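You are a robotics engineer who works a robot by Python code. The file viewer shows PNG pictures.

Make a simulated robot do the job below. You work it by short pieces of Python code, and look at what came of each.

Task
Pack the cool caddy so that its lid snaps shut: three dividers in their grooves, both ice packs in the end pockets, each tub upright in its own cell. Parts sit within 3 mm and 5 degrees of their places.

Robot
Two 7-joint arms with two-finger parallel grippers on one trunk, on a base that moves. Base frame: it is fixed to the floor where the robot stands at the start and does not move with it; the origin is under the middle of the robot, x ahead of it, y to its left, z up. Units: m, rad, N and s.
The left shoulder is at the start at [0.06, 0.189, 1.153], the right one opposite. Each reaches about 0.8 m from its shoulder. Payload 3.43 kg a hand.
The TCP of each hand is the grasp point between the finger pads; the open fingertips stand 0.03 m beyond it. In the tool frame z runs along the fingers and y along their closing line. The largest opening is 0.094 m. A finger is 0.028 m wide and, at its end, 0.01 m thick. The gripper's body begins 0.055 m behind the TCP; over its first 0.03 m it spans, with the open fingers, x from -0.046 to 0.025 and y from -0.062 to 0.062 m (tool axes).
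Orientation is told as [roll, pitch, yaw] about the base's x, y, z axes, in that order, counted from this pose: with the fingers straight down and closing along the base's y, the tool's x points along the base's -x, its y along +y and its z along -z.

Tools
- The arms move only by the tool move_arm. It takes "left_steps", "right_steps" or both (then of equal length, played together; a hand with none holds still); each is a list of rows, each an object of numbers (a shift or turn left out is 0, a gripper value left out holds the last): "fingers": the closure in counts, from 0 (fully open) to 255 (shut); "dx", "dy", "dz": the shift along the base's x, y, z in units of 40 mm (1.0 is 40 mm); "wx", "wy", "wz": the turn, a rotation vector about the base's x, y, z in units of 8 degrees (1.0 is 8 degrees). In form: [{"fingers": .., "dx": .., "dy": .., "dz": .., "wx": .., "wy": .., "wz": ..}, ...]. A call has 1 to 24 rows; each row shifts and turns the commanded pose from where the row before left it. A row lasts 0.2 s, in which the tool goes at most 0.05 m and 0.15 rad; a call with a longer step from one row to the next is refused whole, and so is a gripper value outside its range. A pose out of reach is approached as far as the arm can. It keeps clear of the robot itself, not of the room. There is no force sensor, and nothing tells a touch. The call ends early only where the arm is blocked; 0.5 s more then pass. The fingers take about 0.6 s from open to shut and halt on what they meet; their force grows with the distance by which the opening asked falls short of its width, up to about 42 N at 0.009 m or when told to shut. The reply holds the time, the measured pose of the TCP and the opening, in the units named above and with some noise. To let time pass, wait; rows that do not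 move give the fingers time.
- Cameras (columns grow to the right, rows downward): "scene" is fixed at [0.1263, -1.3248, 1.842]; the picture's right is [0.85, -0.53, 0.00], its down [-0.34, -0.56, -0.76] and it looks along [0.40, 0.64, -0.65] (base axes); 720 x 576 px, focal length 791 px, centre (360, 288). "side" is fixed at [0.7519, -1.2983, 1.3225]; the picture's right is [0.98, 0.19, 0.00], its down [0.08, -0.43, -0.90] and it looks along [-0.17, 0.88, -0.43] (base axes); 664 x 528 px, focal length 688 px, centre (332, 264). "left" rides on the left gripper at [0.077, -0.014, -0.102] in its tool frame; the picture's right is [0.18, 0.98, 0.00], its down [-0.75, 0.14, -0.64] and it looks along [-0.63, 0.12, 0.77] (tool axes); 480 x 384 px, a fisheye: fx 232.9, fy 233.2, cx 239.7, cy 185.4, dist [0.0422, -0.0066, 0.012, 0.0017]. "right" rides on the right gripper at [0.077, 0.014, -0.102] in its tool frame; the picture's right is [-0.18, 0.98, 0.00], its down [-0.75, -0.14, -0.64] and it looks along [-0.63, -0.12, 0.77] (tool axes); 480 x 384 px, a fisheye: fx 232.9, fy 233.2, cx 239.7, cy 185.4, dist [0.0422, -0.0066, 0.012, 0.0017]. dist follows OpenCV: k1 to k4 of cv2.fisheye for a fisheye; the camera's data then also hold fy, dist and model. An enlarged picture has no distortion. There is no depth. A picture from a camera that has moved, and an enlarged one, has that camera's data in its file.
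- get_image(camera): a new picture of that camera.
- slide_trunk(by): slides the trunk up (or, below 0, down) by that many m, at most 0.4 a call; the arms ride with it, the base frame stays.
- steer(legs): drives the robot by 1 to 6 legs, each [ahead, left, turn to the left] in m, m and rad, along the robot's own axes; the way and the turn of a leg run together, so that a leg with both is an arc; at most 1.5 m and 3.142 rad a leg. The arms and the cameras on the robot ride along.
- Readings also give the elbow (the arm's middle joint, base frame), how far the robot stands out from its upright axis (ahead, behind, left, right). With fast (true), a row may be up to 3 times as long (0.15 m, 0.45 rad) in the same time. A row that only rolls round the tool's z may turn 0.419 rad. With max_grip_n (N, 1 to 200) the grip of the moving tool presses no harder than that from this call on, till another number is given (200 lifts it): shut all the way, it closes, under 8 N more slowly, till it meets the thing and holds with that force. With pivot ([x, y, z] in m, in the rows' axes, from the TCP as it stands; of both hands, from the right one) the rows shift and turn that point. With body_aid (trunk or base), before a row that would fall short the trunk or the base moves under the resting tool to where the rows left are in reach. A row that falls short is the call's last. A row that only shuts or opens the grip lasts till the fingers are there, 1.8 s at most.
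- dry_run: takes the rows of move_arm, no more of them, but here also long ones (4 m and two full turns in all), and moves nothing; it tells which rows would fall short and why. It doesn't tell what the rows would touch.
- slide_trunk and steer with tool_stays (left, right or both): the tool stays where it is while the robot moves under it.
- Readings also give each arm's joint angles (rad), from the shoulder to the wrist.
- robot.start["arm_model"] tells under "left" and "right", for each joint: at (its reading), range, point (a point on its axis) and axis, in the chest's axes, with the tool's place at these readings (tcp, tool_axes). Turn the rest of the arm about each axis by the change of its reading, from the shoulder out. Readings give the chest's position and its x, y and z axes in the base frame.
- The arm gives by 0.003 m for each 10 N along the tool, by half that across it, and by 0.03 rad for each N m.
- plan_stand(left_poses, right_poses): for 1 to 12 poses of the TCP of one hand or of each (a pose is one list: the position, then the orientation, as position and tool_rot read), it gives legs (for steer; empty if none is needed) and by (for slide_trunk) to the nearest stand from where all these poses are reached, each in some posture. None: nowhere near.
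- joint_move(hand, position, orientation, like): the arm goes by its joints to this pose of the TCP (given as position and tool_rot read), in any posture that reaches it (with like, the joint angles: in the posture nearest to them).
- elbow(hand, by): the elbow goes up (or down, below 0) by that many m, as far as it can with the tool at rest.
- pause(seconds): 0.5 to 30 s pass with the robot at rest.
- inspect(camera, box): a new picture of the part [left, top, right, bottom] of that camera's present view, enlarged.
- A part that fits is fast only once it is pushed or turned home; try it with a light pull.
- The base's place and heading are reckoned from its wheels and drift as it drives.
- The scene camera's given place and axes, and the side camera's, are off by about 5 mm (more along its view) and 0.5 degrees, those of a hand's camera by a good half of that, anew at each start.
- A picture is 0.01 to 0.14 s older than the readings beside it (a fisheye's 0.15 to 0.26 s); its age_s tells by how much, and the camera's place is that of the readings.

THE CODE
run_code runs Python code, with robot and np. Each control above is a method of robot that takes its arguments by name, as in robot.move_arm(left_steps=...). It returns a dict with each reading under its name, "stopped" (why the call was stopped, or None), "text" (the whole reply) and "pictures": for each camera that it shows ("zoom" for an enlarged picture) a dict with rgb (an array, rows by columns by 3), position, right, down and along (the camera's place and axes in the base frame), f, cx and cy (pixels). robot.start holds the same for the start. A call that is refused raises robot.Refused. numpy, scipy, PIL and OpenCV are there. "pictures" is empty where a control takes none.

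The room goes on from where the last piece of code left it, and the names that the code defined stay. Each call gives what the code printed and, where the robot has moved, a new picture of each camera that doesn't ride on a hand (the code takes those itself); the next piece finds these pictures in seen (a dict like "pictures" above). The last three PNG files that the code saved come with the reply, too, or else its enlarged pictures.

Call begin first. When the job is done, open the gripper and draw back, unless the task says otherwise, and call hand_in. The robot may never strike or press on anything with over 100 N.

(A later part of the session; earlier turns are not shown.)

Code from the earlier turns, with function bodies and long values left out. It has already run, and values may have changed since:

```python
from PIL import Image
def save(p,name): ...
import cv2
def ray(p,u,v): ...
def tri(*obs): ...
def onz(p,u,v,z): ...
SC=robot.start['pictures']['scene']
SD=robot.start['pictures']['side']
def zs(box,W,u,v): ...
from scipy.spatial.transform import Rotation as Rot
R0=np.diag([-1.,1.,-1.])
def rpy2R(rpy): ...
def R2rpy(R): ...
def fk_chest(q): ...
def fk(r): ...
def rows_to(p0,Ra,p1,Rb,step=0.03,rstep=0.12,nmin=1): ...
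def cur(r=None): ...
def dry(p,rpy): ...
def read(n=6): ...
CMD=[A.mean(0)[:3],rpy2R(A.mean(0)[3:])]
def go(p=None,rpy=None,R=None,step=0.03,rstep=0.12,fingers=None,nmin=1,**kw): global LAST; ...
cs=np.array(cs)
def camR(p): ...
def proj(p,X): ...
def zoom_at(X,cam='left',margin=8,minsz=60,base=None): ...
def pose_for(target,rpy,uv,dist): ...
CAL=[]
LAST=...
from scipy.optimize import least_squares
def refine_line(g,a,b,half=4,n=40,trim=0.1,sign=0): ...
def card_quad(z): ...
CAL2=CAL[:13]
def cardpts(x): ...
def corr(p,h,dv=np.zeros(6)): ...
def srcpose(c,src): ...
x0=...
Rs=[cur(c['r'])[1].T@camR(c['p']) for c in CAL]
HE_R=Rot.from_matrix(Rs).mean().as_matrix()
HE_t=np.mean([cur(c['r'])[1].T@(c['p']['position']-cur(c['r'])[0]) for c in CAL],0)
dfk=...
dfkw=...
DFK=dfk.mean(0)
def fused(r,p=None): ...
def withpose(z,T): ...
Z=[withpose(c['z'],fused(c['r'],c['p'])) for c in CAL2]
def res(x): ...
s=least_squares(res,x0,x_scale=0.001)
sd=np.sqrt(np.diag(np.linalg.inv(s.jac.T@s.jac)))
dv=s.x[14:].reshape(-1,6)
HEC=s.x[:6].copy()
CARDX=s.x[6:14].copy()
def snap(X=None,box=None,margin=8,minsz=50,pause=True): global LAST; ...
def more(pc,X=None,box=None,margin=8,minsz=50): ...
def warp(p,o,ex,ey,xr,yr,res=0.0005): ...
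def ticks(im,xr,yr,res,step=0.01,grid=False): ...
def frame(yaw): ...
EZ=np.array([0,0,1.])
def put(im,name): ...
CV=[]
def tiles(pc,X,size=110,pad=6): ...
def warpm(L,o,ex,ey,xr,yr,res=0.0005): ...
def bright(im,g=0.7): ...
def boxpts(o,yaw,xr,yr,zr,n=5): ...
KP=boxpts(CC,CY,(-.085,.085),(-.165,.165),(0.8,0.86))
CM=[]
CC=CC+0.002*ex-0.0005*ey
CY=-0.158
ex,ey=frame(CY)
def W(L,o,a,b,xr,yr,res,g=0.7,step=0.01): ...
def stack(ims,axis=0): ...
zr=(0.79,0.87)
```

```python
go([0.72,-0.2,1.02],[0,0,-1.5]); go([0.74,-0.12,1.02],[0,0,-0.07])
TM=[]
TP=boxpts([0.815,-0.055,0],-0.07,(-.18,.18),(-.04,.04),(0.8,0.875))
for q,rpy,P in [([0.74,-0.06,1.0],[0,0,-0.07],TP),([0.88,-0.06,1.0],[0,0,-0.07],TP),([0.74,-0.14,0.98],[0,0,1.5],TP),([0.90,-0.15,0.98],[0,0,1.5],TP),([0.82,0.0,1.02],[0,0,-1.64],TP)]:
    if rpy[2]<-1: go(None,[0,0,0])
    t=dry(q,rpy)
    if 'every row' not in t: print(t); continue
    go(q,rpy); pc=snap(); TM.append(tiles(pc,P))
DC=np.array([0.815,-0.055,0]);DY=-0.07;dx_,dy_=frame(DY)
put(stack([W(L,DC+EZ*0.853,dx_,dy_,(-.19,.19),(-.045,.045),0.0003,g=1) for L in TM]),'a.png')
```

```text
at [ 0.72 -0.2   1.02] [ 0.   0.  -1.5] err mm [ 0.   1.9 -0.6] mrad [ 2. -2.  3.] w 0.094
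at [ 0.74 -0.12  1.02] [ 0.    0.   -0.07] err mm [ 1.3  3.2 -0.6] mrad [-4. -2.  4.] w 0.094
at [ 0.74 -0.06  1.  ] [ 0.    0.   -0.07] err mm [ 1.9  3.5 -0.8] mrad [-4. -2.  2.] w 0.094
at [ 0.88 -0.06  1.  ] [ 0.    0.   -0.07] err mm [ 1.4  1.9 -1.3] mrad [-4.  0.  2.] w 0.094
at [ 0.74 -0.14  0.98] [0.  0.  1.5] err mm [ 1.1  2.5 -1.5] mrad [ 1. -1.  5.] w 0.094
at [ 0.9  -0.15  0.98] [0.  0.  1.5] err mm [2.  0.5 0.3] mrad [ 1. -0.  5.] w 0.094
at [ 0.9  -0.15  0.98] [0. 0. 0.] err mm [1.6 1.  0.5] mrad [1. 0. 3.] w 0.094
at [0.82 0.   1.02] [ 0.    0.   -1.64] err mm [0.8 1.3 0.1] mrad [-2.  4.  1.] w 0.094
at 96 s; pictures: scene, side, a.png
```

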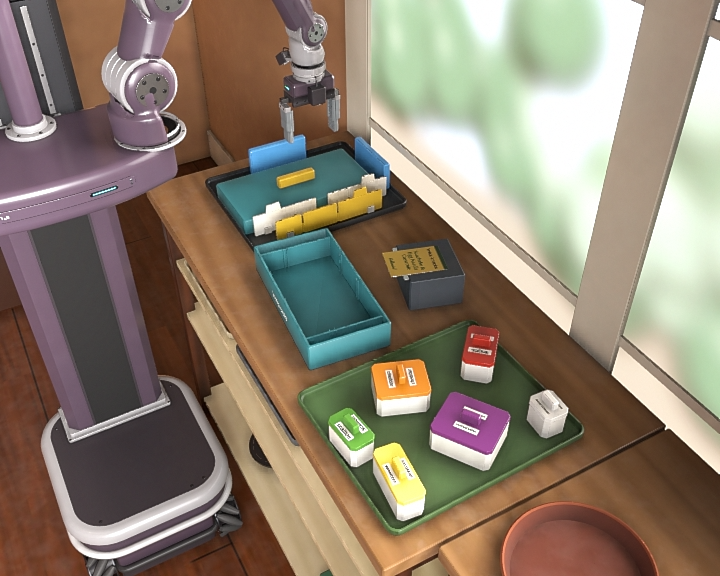

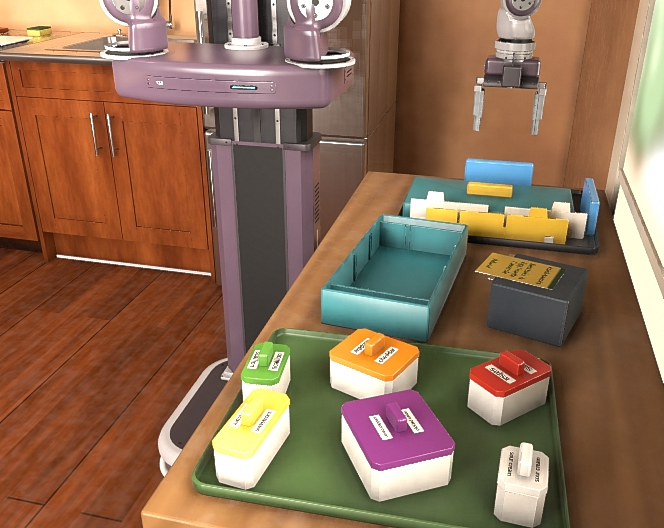

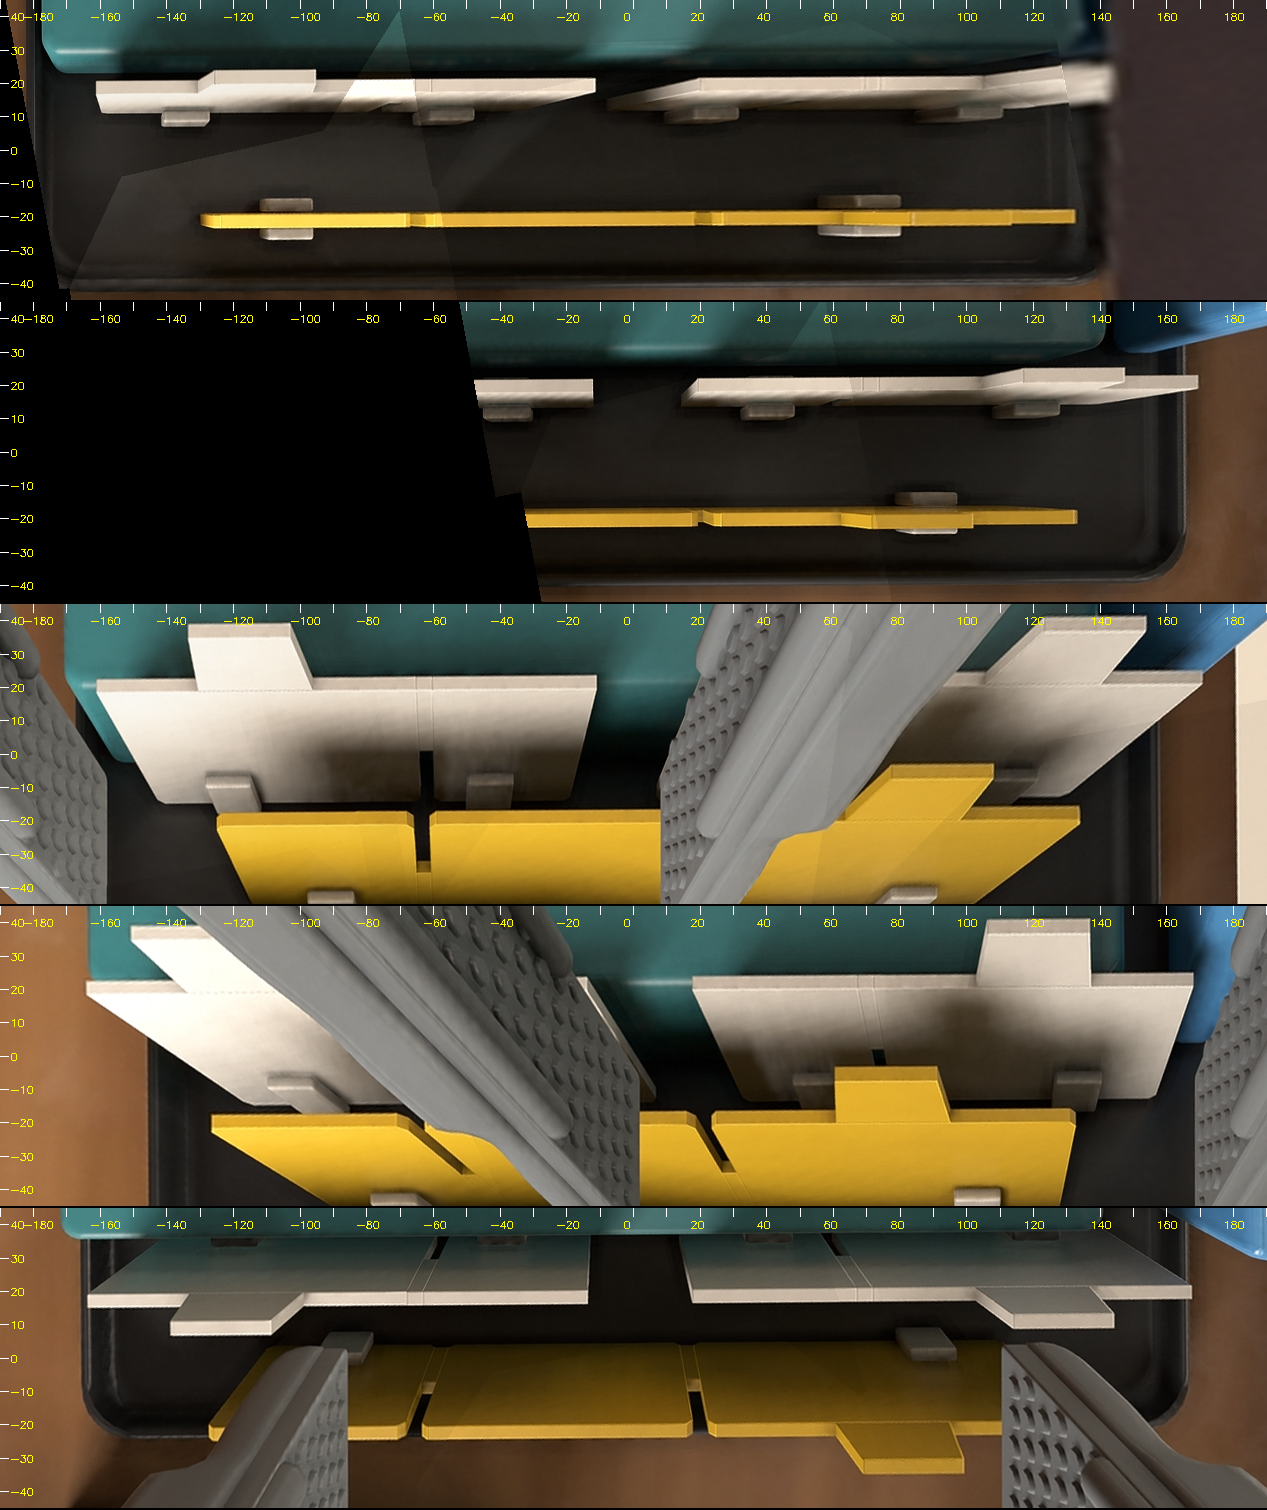

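```python
DY=-0.065;dx_,dy_=frame(DY)
zr=(0.795,0.88)
put(stack([W(TM[2],DC-dy_*0.0221,dx_,EZ,(-.18,.18),zr,0.00025,g=1),W(TM[3],DC-dy_*0.0221,dx_,EZ,(-.18,.18),zr,0.00025,g=1),W(TM[4],DC-dy_*0.0185,dx_,EZ,(-.18,.18),zr,0.00025,g=0.8)]),'a.png')
put(stack([W(TM[2],DC+dy_*0.018,dx_,EZ,(-.18,.18),zr,0.00025,g=1),W(TM[3],DC+dy_*0.018,dx_,EZ,(-.18,.18),zr,0.00025,g=1),W(TM[4],DC+dy_*0.0216,dx_,EZ,(-.18,.18),zr,0.00025,g=0.8)]),'b.png')
```

```text
at 96 s; pictures: a.png, b.png
```

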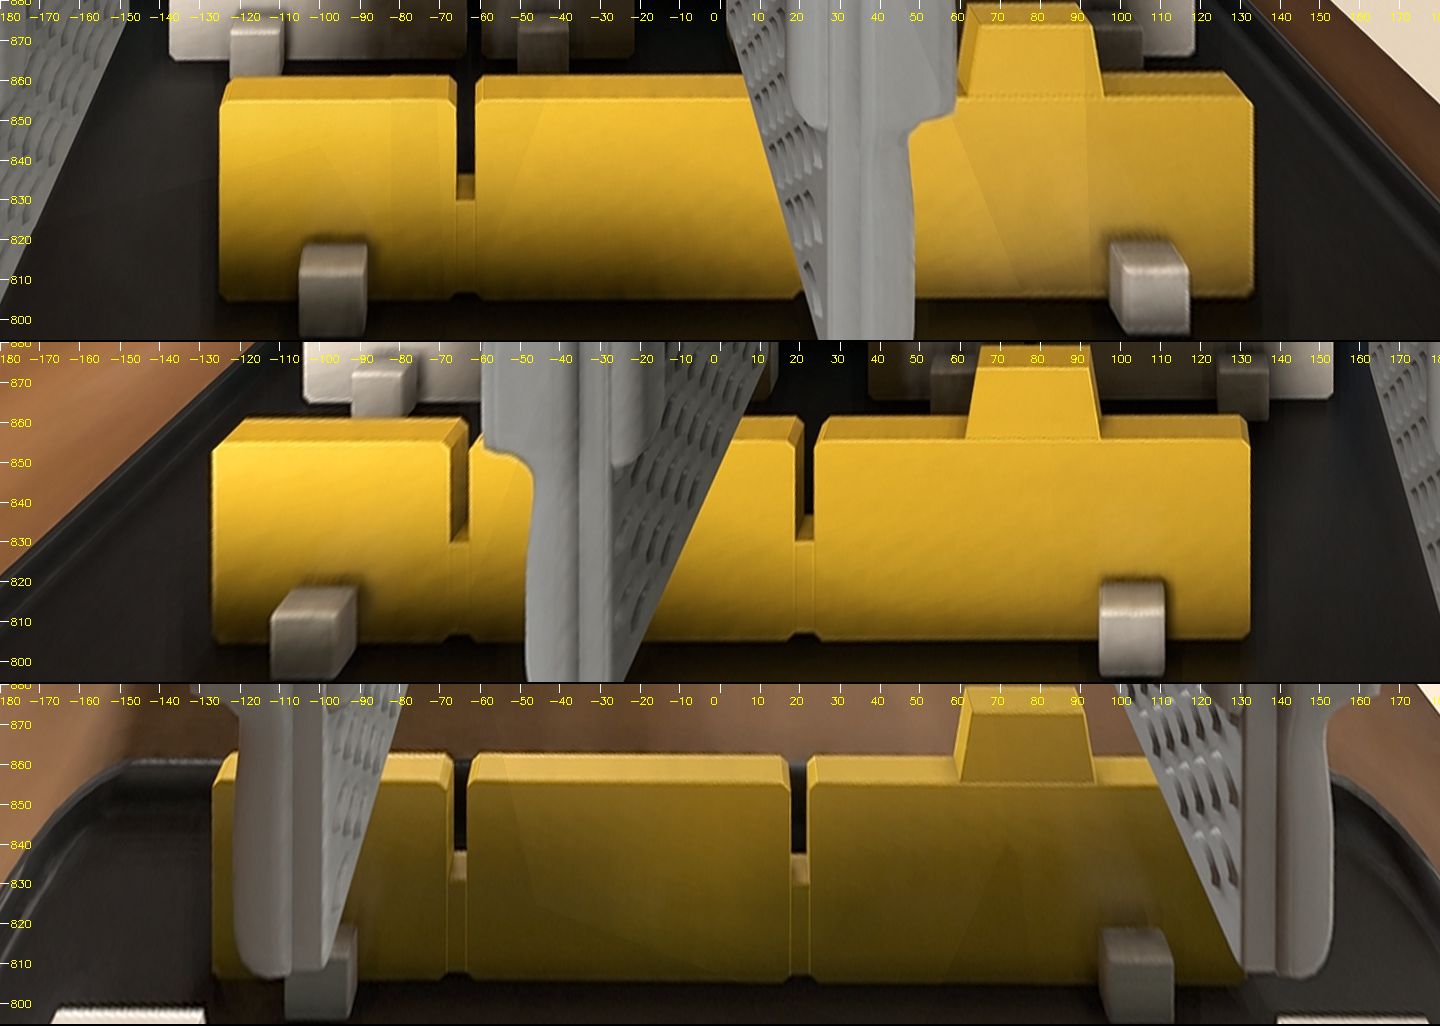

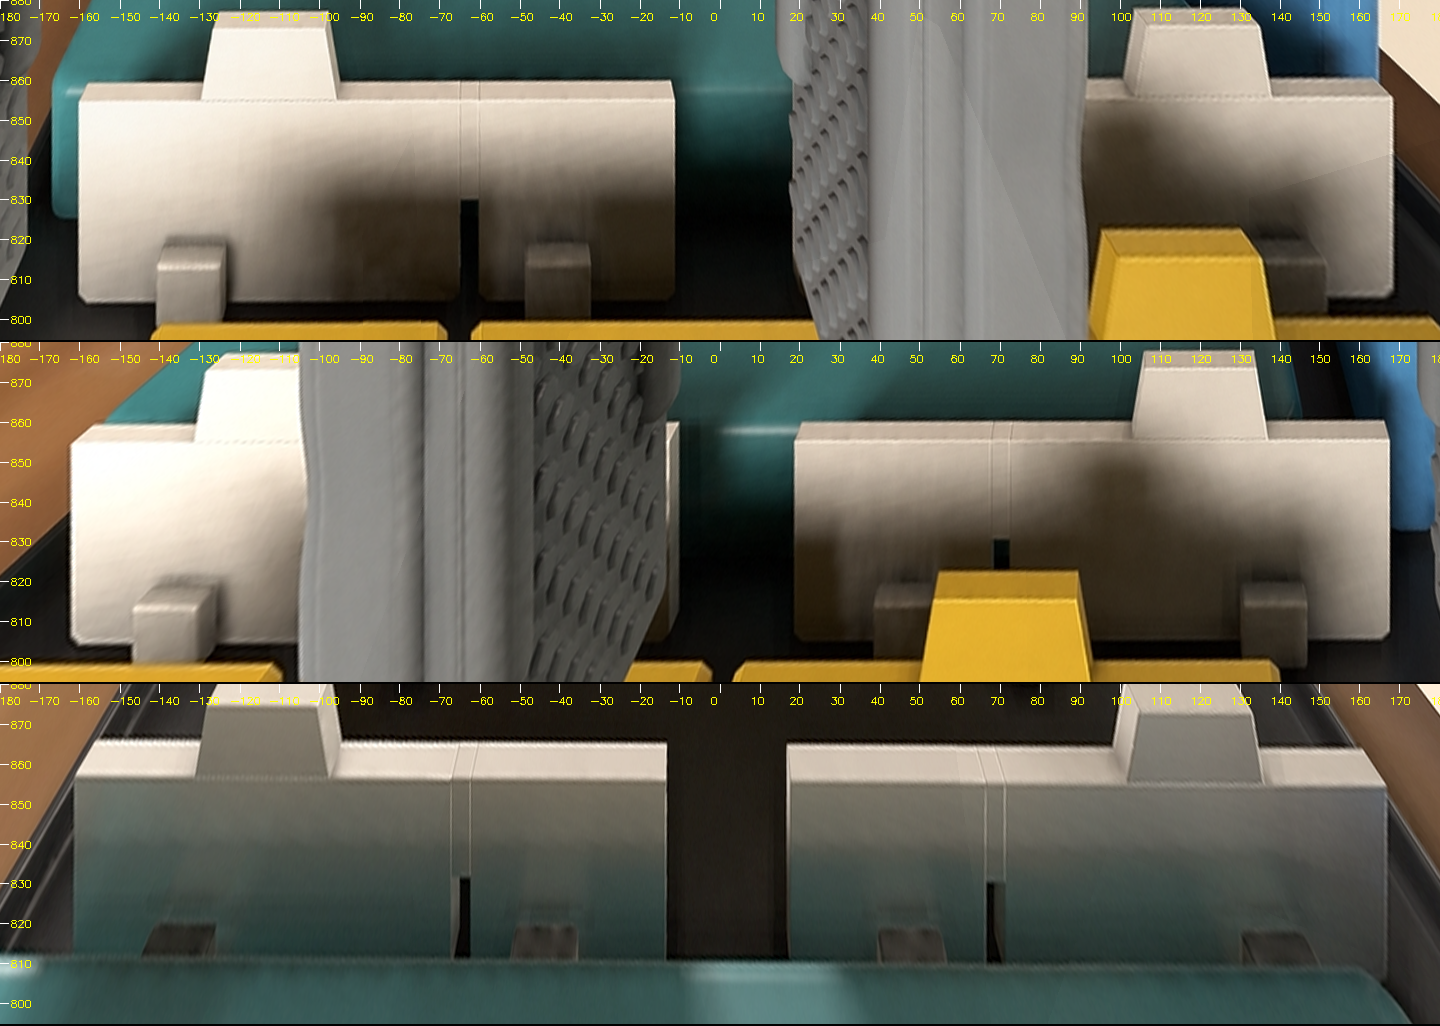

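```python
FIX={'scene':np.zeros(6),'side':np.zeros(6)}
RAW={'scene':SC,'side':SD}
def fixcam(p,cam):
    q=corr(p,FIX[cam]); return q
def fz(cam,X,margin=6,minsz=None):
    base=fixcam(RAW[cam],cam);H,Wd=base['rgb'].shape[:2]
    uv=proj(base,X);lo=uv.min(0)-margin;hi=uv.max(0)+margin;c=(lo+hi)/2
    w=max(hi[0]-lo[0],(hi[1]-lo[1])*Wd/H,minsz or Wd/6);h=w*H/Wd
    c=np.clip(c,[w/2,h/2],[Wd-w/2,H-h/2])
    z=robot.inspect(camera=cam,box=[int(c[0]-w/2),int(c[1]-h/2),int(c[0]+w/2),int(c[1]+h/2)])['pictures']['zoom']
    q=fixcam(z,cam);q['z0']=z;q['cam']=cam;return q
def cp(x,y,z): return CC+frame(CY)[0]*x/1000+frame(CY)[1]*y/1000+EZ*z/1000
def dp(x,y,z): return DC+dx_*x/1000+dy_*y/1000+EZ*z/1000
CP=cardpts(CARDX)
FZ={}
for cam in ['scene','side']:
    z=fz(cam,cs); q=card_quad(z)
    s=least_squares(lambda h:np.r_[(proj(corr(z['z0'],h),CP)-q).ravel()/0.5,h[:3]/0.01,h[3:]/0.01],np.zeros(6),x_scale=0.001)
    FIX[cam]=s.x;print(cam,s.x,s.fun[:8])
    FZ[cam]=dict(card=z,q=q,far=fz(cam,[cp(-80,130,860),cp(80,130,800),cp(80,160,860)]),near=fz(cam,[cp(-80,-160,800),cp(80,-160,800),cp(80,-130,860),cp(-80,-130,860)]),dl=fz(cam,[dp(-165,20,875),dp(0,-20,800)]),dr=fz(cam,[dp(10,20,875),dp(170,-20,800)]))
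ims=[]
for cam in ['scene','side']:
    F=FZ[cam]
    ims.append(stack([W([F['dl'],F['dr']],DC-dy_*0.0221,dx_,EZ,(-.18,.18),(0.82,0.88),0.00025,g=1),stack([W(F['far'],cp(0,130.5,0),ex,EZ,(-.085,.085),(0.8,0.87),0.00025,g=1),W(F['near'],cp(0,-134,0),ex,EZ,(-.085,.085),(0.8,0.87),0.00025,g=1)],1)]))
put(stack(ims),'a.png')
```

```text
scene [-0.0136 -0.0019 -0.0015  0.0007  0.005   0.0115] [ 0.2646  0.1608  0.3889 -0.0284 -0.1665 -0.0947 -0.4829 -0.037 ]
side [-0.0082 -0.0035 -0.0048 -0.002  -0.001   0.004 ] [-0.2873 -0.0132  0.3941  0.1421 -0.2731 -0.1381  0.1579  0.0125]
at 96 s; pictures: a.png
```

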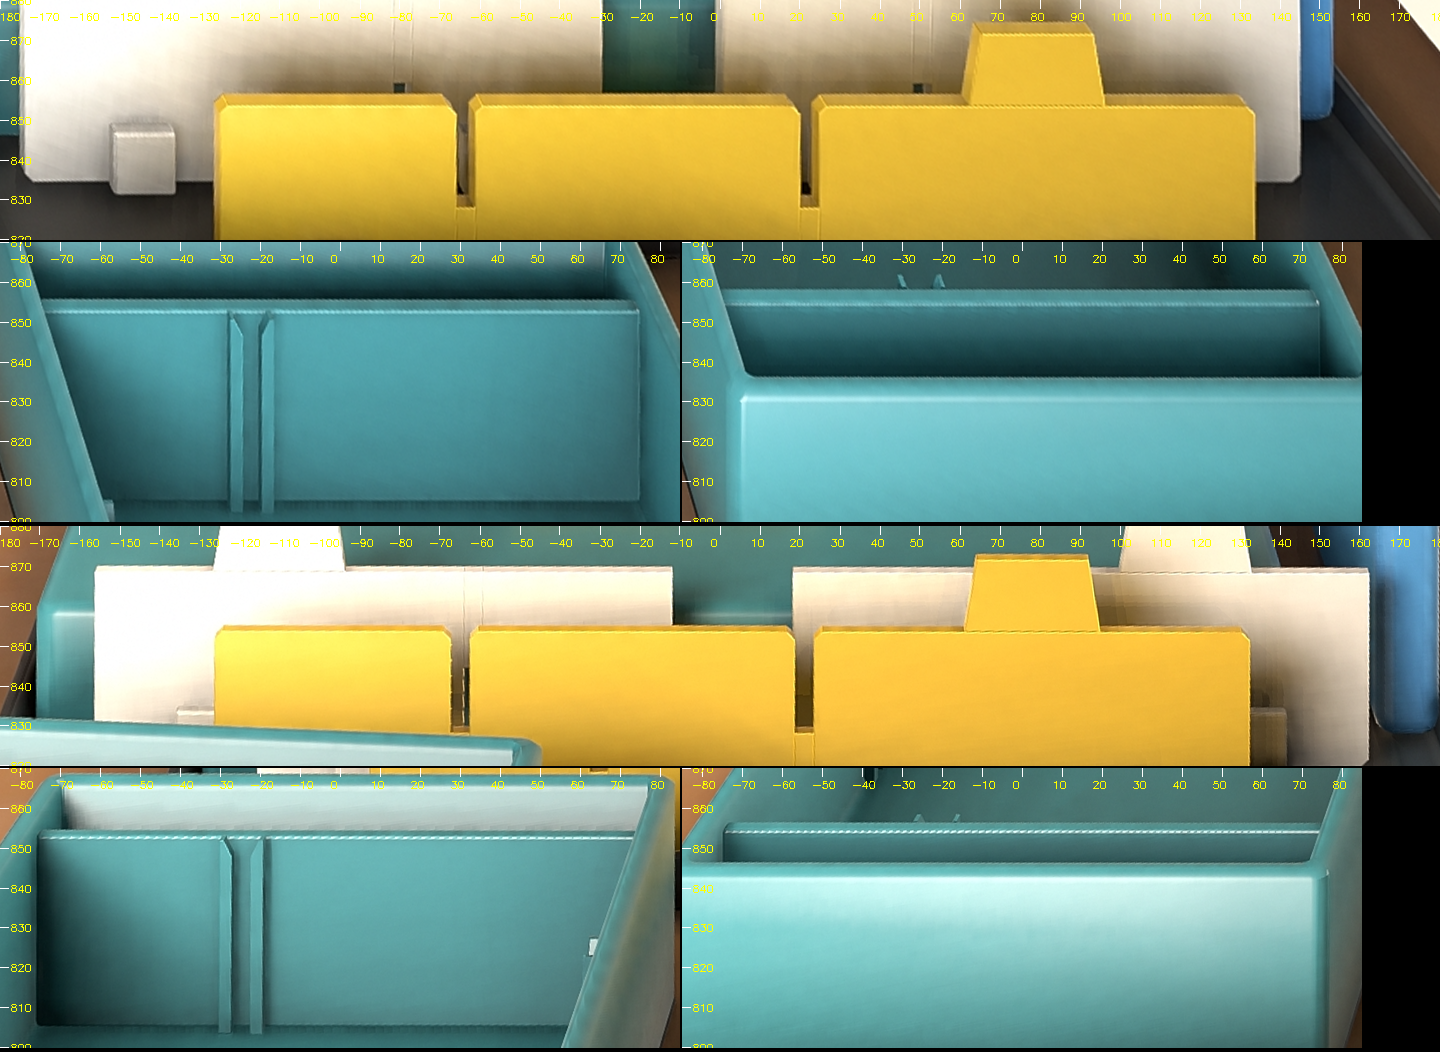

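```python
OBS={'scene':[(dp(-126.3,-22.1,855.2),dp(-126.1,-22.1,853.7)),(dp(-64.8,-22.1,855.2),dp(-63.8,-22.1,853.7)),(dp(21,-22.1,855.2),dp(22.3,-22.1,853.7)),(dp(132.7,-22.1,855.2),dp(133.6,-22.1,853.7)),
  (cp(-23.5,127.5,804.8),cp(-22.1,130.5,801.7)),(cp(74.5,130.5,804.8),cp(74.8,130.5,805)),(cp(74.5,-134,853.8),cp(74.3,-134,854.5)),(cp(-23.5,-127.5,854),cp(-26.5,-134,862))],
 'side':[(dp(-126.3,-22.1,855.2),dp(-126.3,-22.1,853.6)),(dp(-64.8,-22.1,855.2),dp(-65,-22.1,853.6)),(dp(21,-22.1,855.2),dp(21.2,-22.1,853.6)),(dp(132.7,-22.1,855.2),dp(132.4,-22.1,853.6)),
  (cp(-23.5,127.5,804.8),cp(-24.6,130.5,803.5)),(cp(-74.5,130.5,804.8),cp(-75.7,130.5,805.5)),(cp(-74.5,-134,853.8),cp(-74.8,-134,854)),(cp(-23.5,-127.5,854),cp(-21.3,-134,858.2))]}
for cam in OBS:
    z=FZ[cam]['card'];Xs=np.vstack([CP,[a for a,b in OBS[cam]]]);uv=np.vstack([FZ[cam]['q'],proj(z,[b for a,b in OBS[cam]])])
    s=least_squares(lambda h:np.r_[(proj(corr(z['z0'],h),Xs)-uv).ravel()/1.5,h[:3]/0.015,h[3:]/0.015],FIX[cam],x_scale=0.001)
    FIX[cam]=s.x;print(cam,s.x,(s.fun[:-6]*1.5).round(1))
def goM(p,rpy=None,R=None,it=2,tol=0.0005,rtol=0.0018,**kw):
    """go, then correct by the fused measured pose; OFF keeps the offset command-measured"""
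    global LAST
    p=np.array(p,float);R=rpy2R(rpy) if R is None else R
    for k in range(it+1):
        quiet(lambda:go(p+OFF[0],R=Rot.from_rotvec(OFF[1]).as_matrix()@R,**kw))
        T=meas();e=T[0]-p;w=Rot.from_matrix(T[1]@R.T).as_rotvec()
        if k==it or (np.abs(e).max()<tol and np.abs(w).max()<rtol): break
        OFF[0]=OFF[0]-0.8*e;OFF[1]=OFF[1]-0.8*w
    print('M',T[0],R2rpy(T[1]),'err mm',(e*1000).round(1),'mrad',(w*1000).round(1),'k',k,'w',LAST['left_gripper_width'])
    return T
import io,contextlib
def quiet(f):
    b=io.StringIO()
    try:
        with contextlib.redirect_stdout(b): return f()
    except Exception:
        print(b.getvalue()); raise
def meas():
    global LAST
    LAST=robot.pause(seconds=0.5);p=robot.get_image(camera='left')['pictures']['left'];return fused(LAST,p)
OFF=[np.zeros(3),np.zeros(3)]
def grip(c,n=1,**kw):
    global LAST
    LAST=robot.move_arm(left_steps=[dict(fingers=c)]*n,**kw);print('width',LAST['left_gripper_width'],LAST['stopped'])
def cnt(w): return int(round(255*(1-w/0.094)))
go([0.82,-0.07,1.0],[0,0,DY]);grip(cnt(0.024))
T=goM(dp(3.2,-20.3,905),[0,0,DY])
z=snap(box=[150,0,330,190]);put(z['rgb'],'a.png')
put(fz('side',[dp(-60,-20,960),dp(60,-20,820)])['rgb'],'b.png')
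```

```text
scene [-0.0084  0.0205  0.0223  0.0141  0.0043 -0.0077] [-6.4 -5.8 -1.   0.3 -3.2  0.9 -9.3 -5.5 -0.6 -4.2 -0.3 -1.9  1.9  0.5  6.2  3.2 -2.7  0.7  2.   4.5  8.4  4.1  5.1  3.1]
side [-0.0231  0.0101  0.0269  0.0087  0.022  -0.0059] [-11.6  -1.5  -0.    2.4   3.8   1.2  -9.3  -2.9  -4.3  -4.   -0.1  -2.6   3.2  -0.8  10.    1.8  -2.6   3.3  -4.    4.4   4.8  -1.9   9.4   0.6]
at [ 0.82 -0.07  1.  ] [ 0.     0.    -0.065] err mm [ 3.2  0.8 -0.6] mrad [-0. -2.  8.] w 0.094
width 0.0235 None
M [ 0.8171 -0.0754  0.9056] [ 0.0019  0.0005 -0.0661] err mm [0.2 0.  0.6] mrad [ 2.   0.3 -1.1] k 2 w 0.0235
at 105 s; pictures: scene, side, a.png, b.png
```

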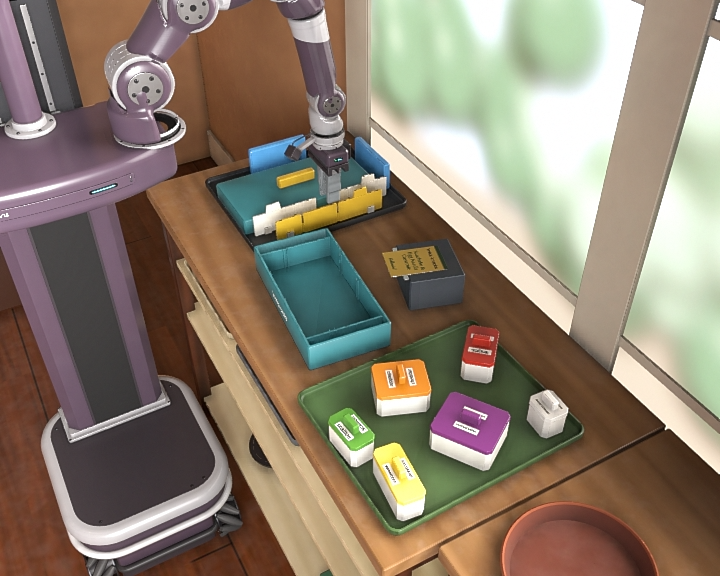

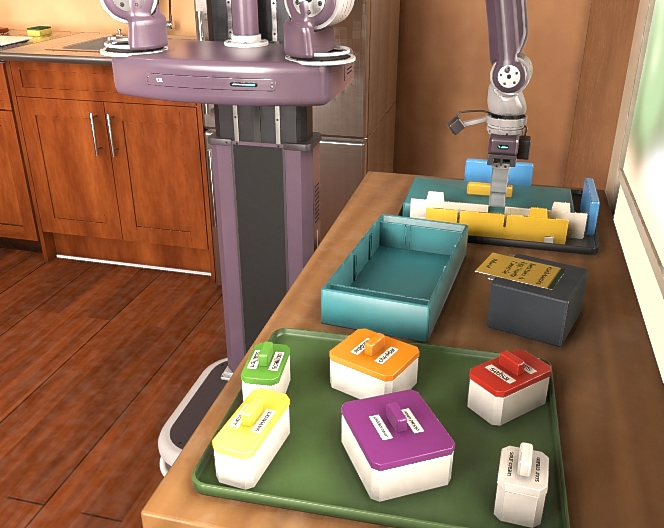

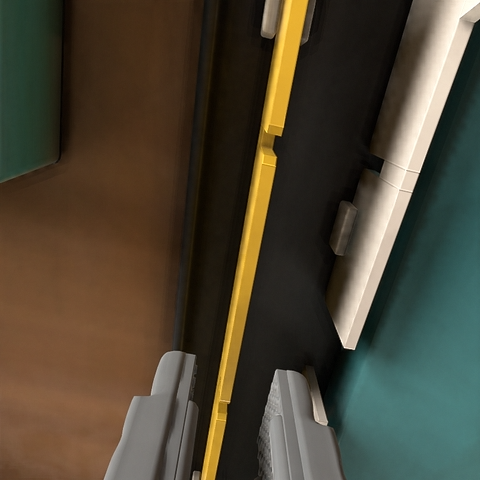

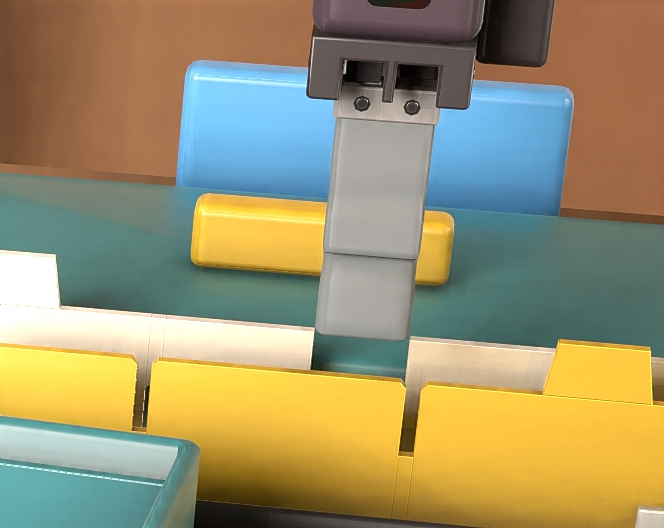

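```python
for cam in OBS:
    z=dict(FZ[cam]['card'])
    for k in ['position','right','down','along']: z[k]=FZ[cam]['far'][k]
    Xs=np.vstack([CP,[a for a,b in OBS[cam]]]);uv=np.vstack([FZ[cam]['q'],proj(z,[b for a,b in OBS[cam]])])
    s=least_squares(lambda h:np.r_[(proj(corr(z['z0'],h),Xs)-uv).ravel()/1.5,h[:3]/0.015,h[3:]/0.015],np.zeros(6),x_scale=0.001)
    FIX[cam]=s.x;print(cam,s.x,(s.fun[:-6]*1.5).round(1))
def draw(p,segs,col=(255,0,0),im=None,g=1):
    im=bright(p['rgb'],g).copy() if im is None else im
    for a,b in segs:
        P=proj(p,np.linspace(a,b,8))-0.5
        if np.abs(P).max()<5000: cv2.polylines(im,[np.round(P*16).astype(np.int32)],False,col,1,cv2.LINE_AA,4)
    return im
def loop(P): return [(P[i],P[(i+1)%len(P)]) for i in range(len(P))]
def fingers_segs(T,w):
    S=[]
    for s in (-1,1):
        S+=loop([T[0]+T[1]@np.array([x,s*w/2,z]) for x,z in [(-.014,-.01),(-.014,.03),(.014,.03),(.014,-.01)]])
    return S
T=meas();S=fingers_segs(T,0.024)
z=snap(box=[190,110,310,220]);a=draw(z,S)
P=[s[0] for s in S]
zs_=fz('side',P);zc=fz('scene',P)
put(stack([a,draw(zs_,S),draw(zc,S)],1),'a.png')
```

```text
scene [-0.0077  0.0049 -0.002   0.005   0.0011  0.0114] [ 0.3  0.2  0.5  0.3 -0.4 -0.6 -0.8 -0.8  1.2 -1.5 -0.7 -0.6 -1.1 -0.   0.3  0.1 -0.1  0.1  0.8  2.1 -0.6 -0.1  0.6  0.8]
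side [-0.0106  0.0006 -0.004   0.0014  0.0013  0.0008] [-0.3  0.8  0.1  1.5  0.2  0.1  0.3 -0.4 -0.8 -2.3 -0.1 -1.8 -1.3 -1.2  0.3 -0.2 -0.2  2.   2.2  3.8  0.7 -2.  -1.2 -0.3]
at 106 s; pictures: scene, side, a.png
```

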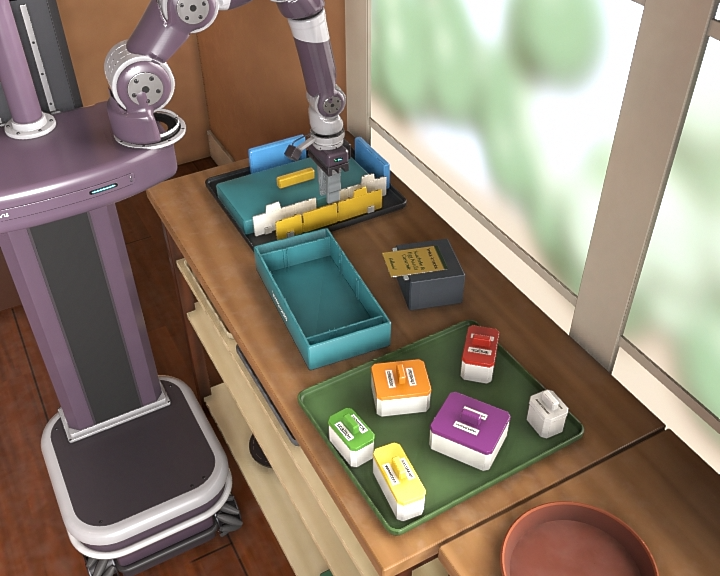

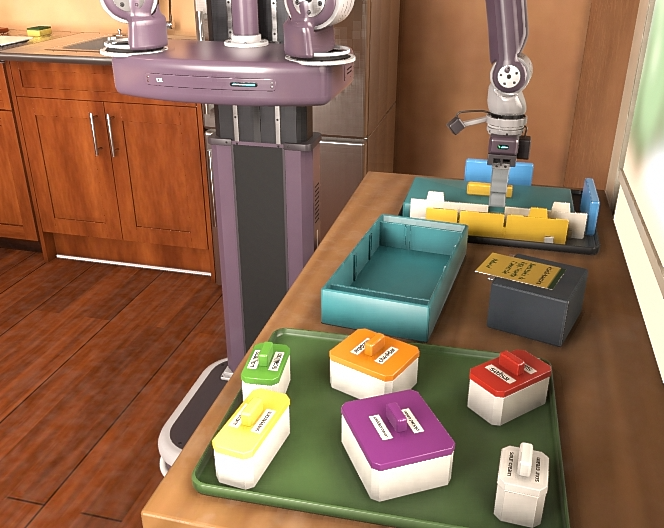

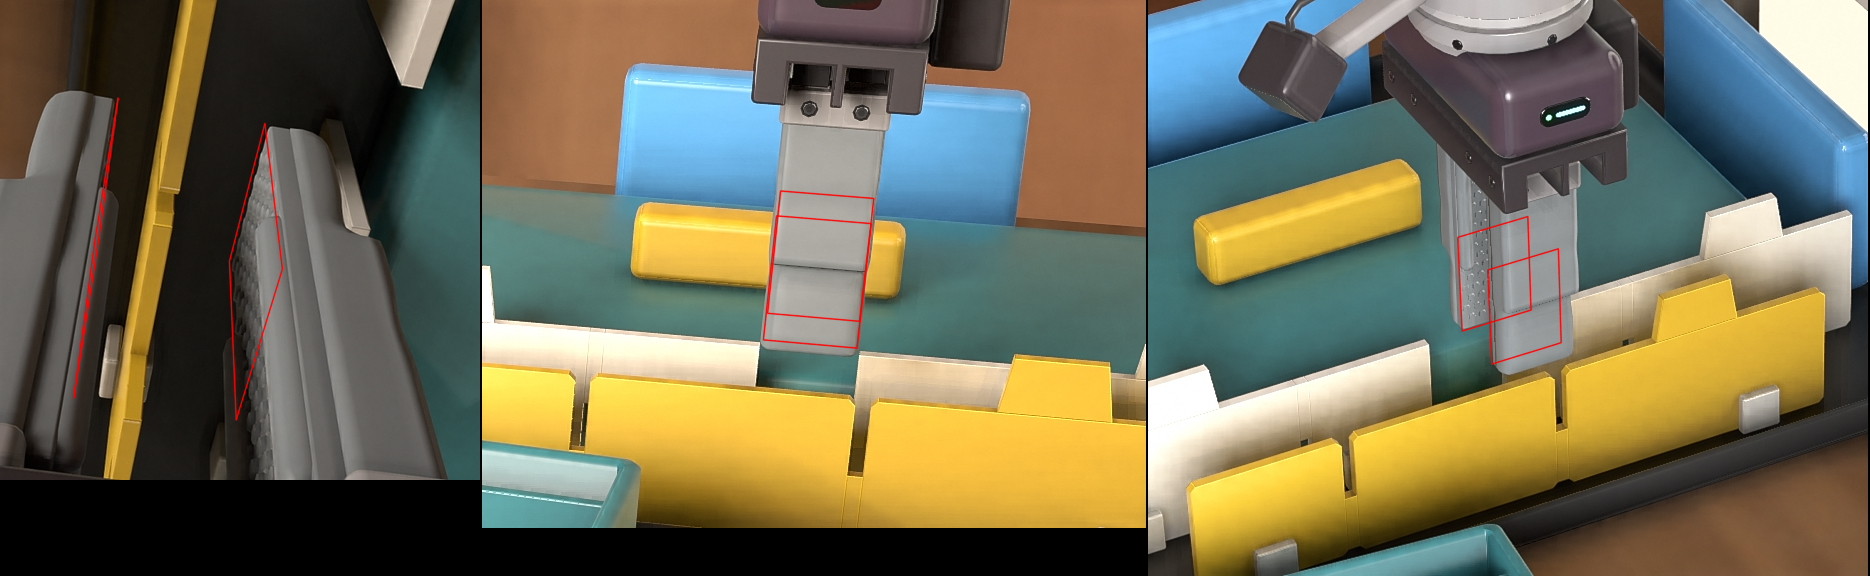

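```python
T=goM(dp(3.2,-20.3,860),[0,0,DY],step=0.012)
grip(cnt(0.010)); grip(255)
TG=meas();print(TG[0],R2rpy(TG[1]))
z0=snap(box=[170,0,330,200])
go(CMD[0]+[0,0,0.025],step=0.006); print(LAST['left_gripper_width'])
go(CMD[0]+[0,0,0.06],step=0.02)
z1=snap(box=[170,0,330,200])
def div_segs(T,O,L,slots=(),top=False):
    """O: (origin,R) of the part in the tool frame; origin at the bottom middle, x along"""
    o=T[0]+T[1]@O[0];R=T[1]@O[1];S=[]
    for y in (-.0018,.0018):
        S+=loop([o+R@np.array([x,y,z]) for x,z in [(-L/2,0),(L/2,0),(L/2,.05),(-L/2,.05)]])
    return S
# part frame in the tool frame, as at the grip
def hold(TG,o,yaw):
    R=Rot.from_rotvec([0,0,yaw]).as_matrix();return TG[1].T@(o-TG[0]),TG[1].T@R
O=hold(TG,dp(3.2,-20.3,805.2),DY);print(O[0],Rot.from_matrix(O[1]@R0).as_rotvec())
T=z1['T'];o=T[0]+T[1]@O[0];R=T[1]@O[1]
P=[s[0] for s in div_segs(T,O,0.259)]
ims=[]
for cam in ['side','scene']:
    L=[fz(cam,[o+R@[-.135,0,-.005],o+R@[0,0,.07]]),fz(cam,[o+R@[.135,0,-.005],o+R@[0,0,.07]])]
    ims.append(W(L,o-R[:,1]*0.0018,R[:,0],R[:,2],(-.15,.15),(-.015,.075),0.00025,g=1))
put(stack(ims),'a.png');put(stack([z0['rgb'],z1['rgb']],1),'b.png')
```

```text
M [ 0.8166 -0.0748  0.8605] [-0.0061  0.0042 -0.0577] err mm [-0.2  0.6  0.5] mrad [-5.8  4.5  7.3] k 2 w 0.0235
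width 0.0094 None
width 0.0026 None
[ 0.8176 -0.0748  0.8597] [-0.0064  0.0051 -0.0579]
at [ 0.814  -0.0771  0.8851] [-0.0054  0.0006 -0.0676] err mm [ 1.9  3.  -0.8] mrad [-0.  3. 12.] w 0.0026
0.0026
at [ 0.814  -0.0771  0.9451] [-0.0054  0.0006 -0.0676] err mm [1.  1.8 0.9] mrad [-1.  2. 12.] w 0.0026
[ 0.0004 -0.0003  0.0546] [-0.0064 -0.0051  0.0071]
at 115 s; pictures: scene, side, a.png, b.png
```

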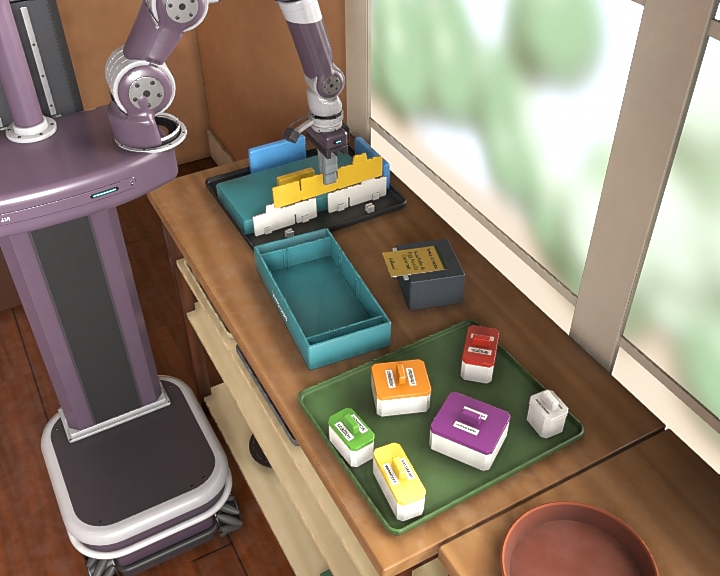

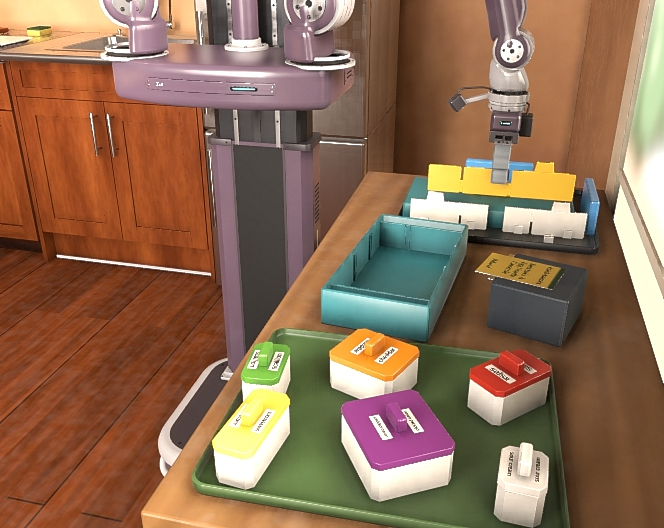

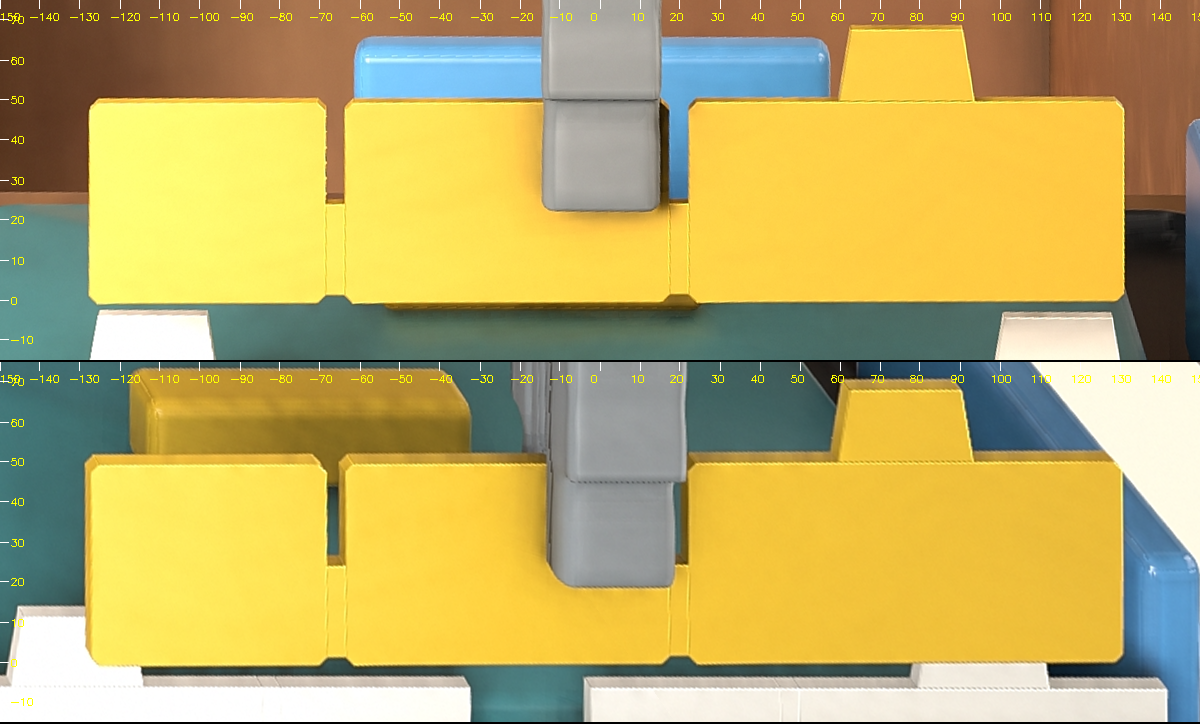

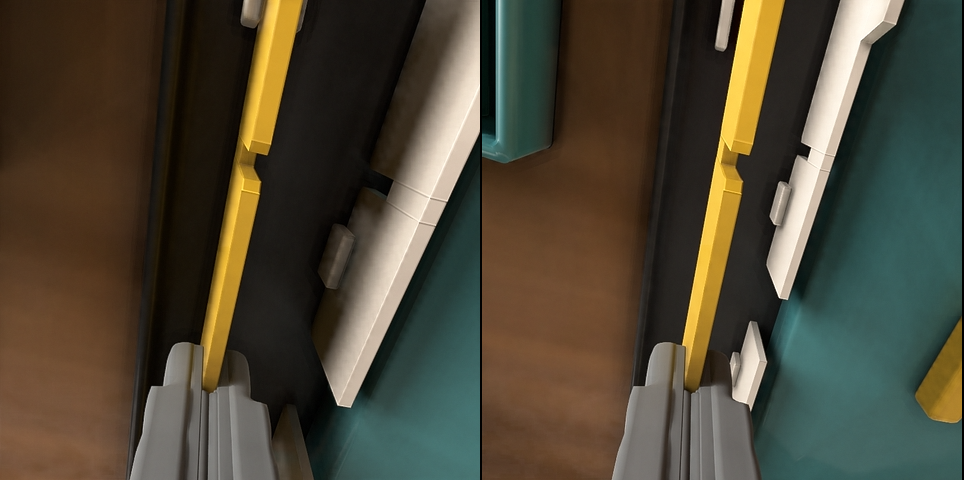

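```python
z=more(z1,box=[215,15,305,105])
T=z1['T'];o=T[0]+T[1]@O[0];R=T[1]@O[1]
put(stack([W([z,z1],o+R[:,2]*0.05,R[:,0],R[:,1],(-.1,0.0),(-.012,.012),0.0001,g=1),W([z,z1],o-R[:,1]*0.0018,R[:,0],R[:,2],(-.1,0.0),(-0.005,.055),0.0001,g=1)]),'a.png')
go([0.80,-0.12,0.99])
go([0.70,-0.25,0.99],[0,0,CY-np.pi/2],step=0.02,rstep=0.1)
OFF=[np.zeros(3),np.zeros(3)]
tp=cp(-23.5,0,930)
go(tp,[0,0,CY-np.pi/2],step=0.02)
for i in range(4):
    T=goM(tp,[0,0,CY-np.pi/2],it=1); print(OFF,LAST['left_joint angles'])
```

```text
at [ 0.8  -0.12  0.99] [-0.0054  0.0006 -0.0676] err mm [2.4 1.  0.7] mrad [-1.  2. 12.] w 0.0026
at [ 0.7  -0.25  0.99] [ 0.      0.     -1.7288] err mm [1.1 4.1 1.3] mrad [0. 1. 4.] w 0.0026
at [ 0.6407 -0.2881  0.93  ] [ 0.      0.     -1.7288] err mm [ 2.1  2.  -0.6] mrad [0. 0. 4.] w 0.0026
M [ 0.6414 -0.288   0.9309] [ 0.0002 -0.0004 -1.725 ] err mm [0.7 0.1 0.9] mrad [-0.4 -0.1  3.7] k 1 w 0.0026
[array([-0.0012, -0.0027,  0.0001]), array([-0.0011, -0.0003, -0.0025])] [0.62, 0.517, 0.567, 1.894, 0.0, 0.162, -0.717]
M [ 0.6407 -0.2877  0.93  ] [ 0.0001  0.0006 -1.7244] err mm [ 0.   0.4 -0. ] mrad [ 0.5 -0.2  4.4] k 1 w 0.0026
[array([-0.0017, -0.0027, -0.0006]), array([-0.0008, -0.0002, -0.0055])] [0.618, 0.518, 0.569, 1.894, 0.0, 0.161, -0.714]
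M [ 0.6403 -0.2891  0.9303] [ 0.0011  0.0007 -1.7345] err mm [-0.4 -1.   0.3] mrad [ 0.5 -1.2 -5.7] k 1 w 0.0026
[array([-0.0018, -0.0031, -0.0006]), array([-0.0012, -0.0001, -0.009 ])] [0.614, 0.518, 0.567, 1.892, -0.003, 0.162, -0.717]
M [ 0.6409 -0.288   0.9293] [-0.0007 -0.0027 -1.7267] err mm [ 0.2  0.1 -0.7] mrad [-2.6  1.1  2.1] k 1 w 0.0026
[array([-0.0015, -0.0023, -0.0009]), array([-0.0017,  0.001 , -0.0041])] [0.62, 0.518, 0.569, 1.895, 0.019, 0.157, -0.738]
at 129 s; pictures: scene, side, a.png
```

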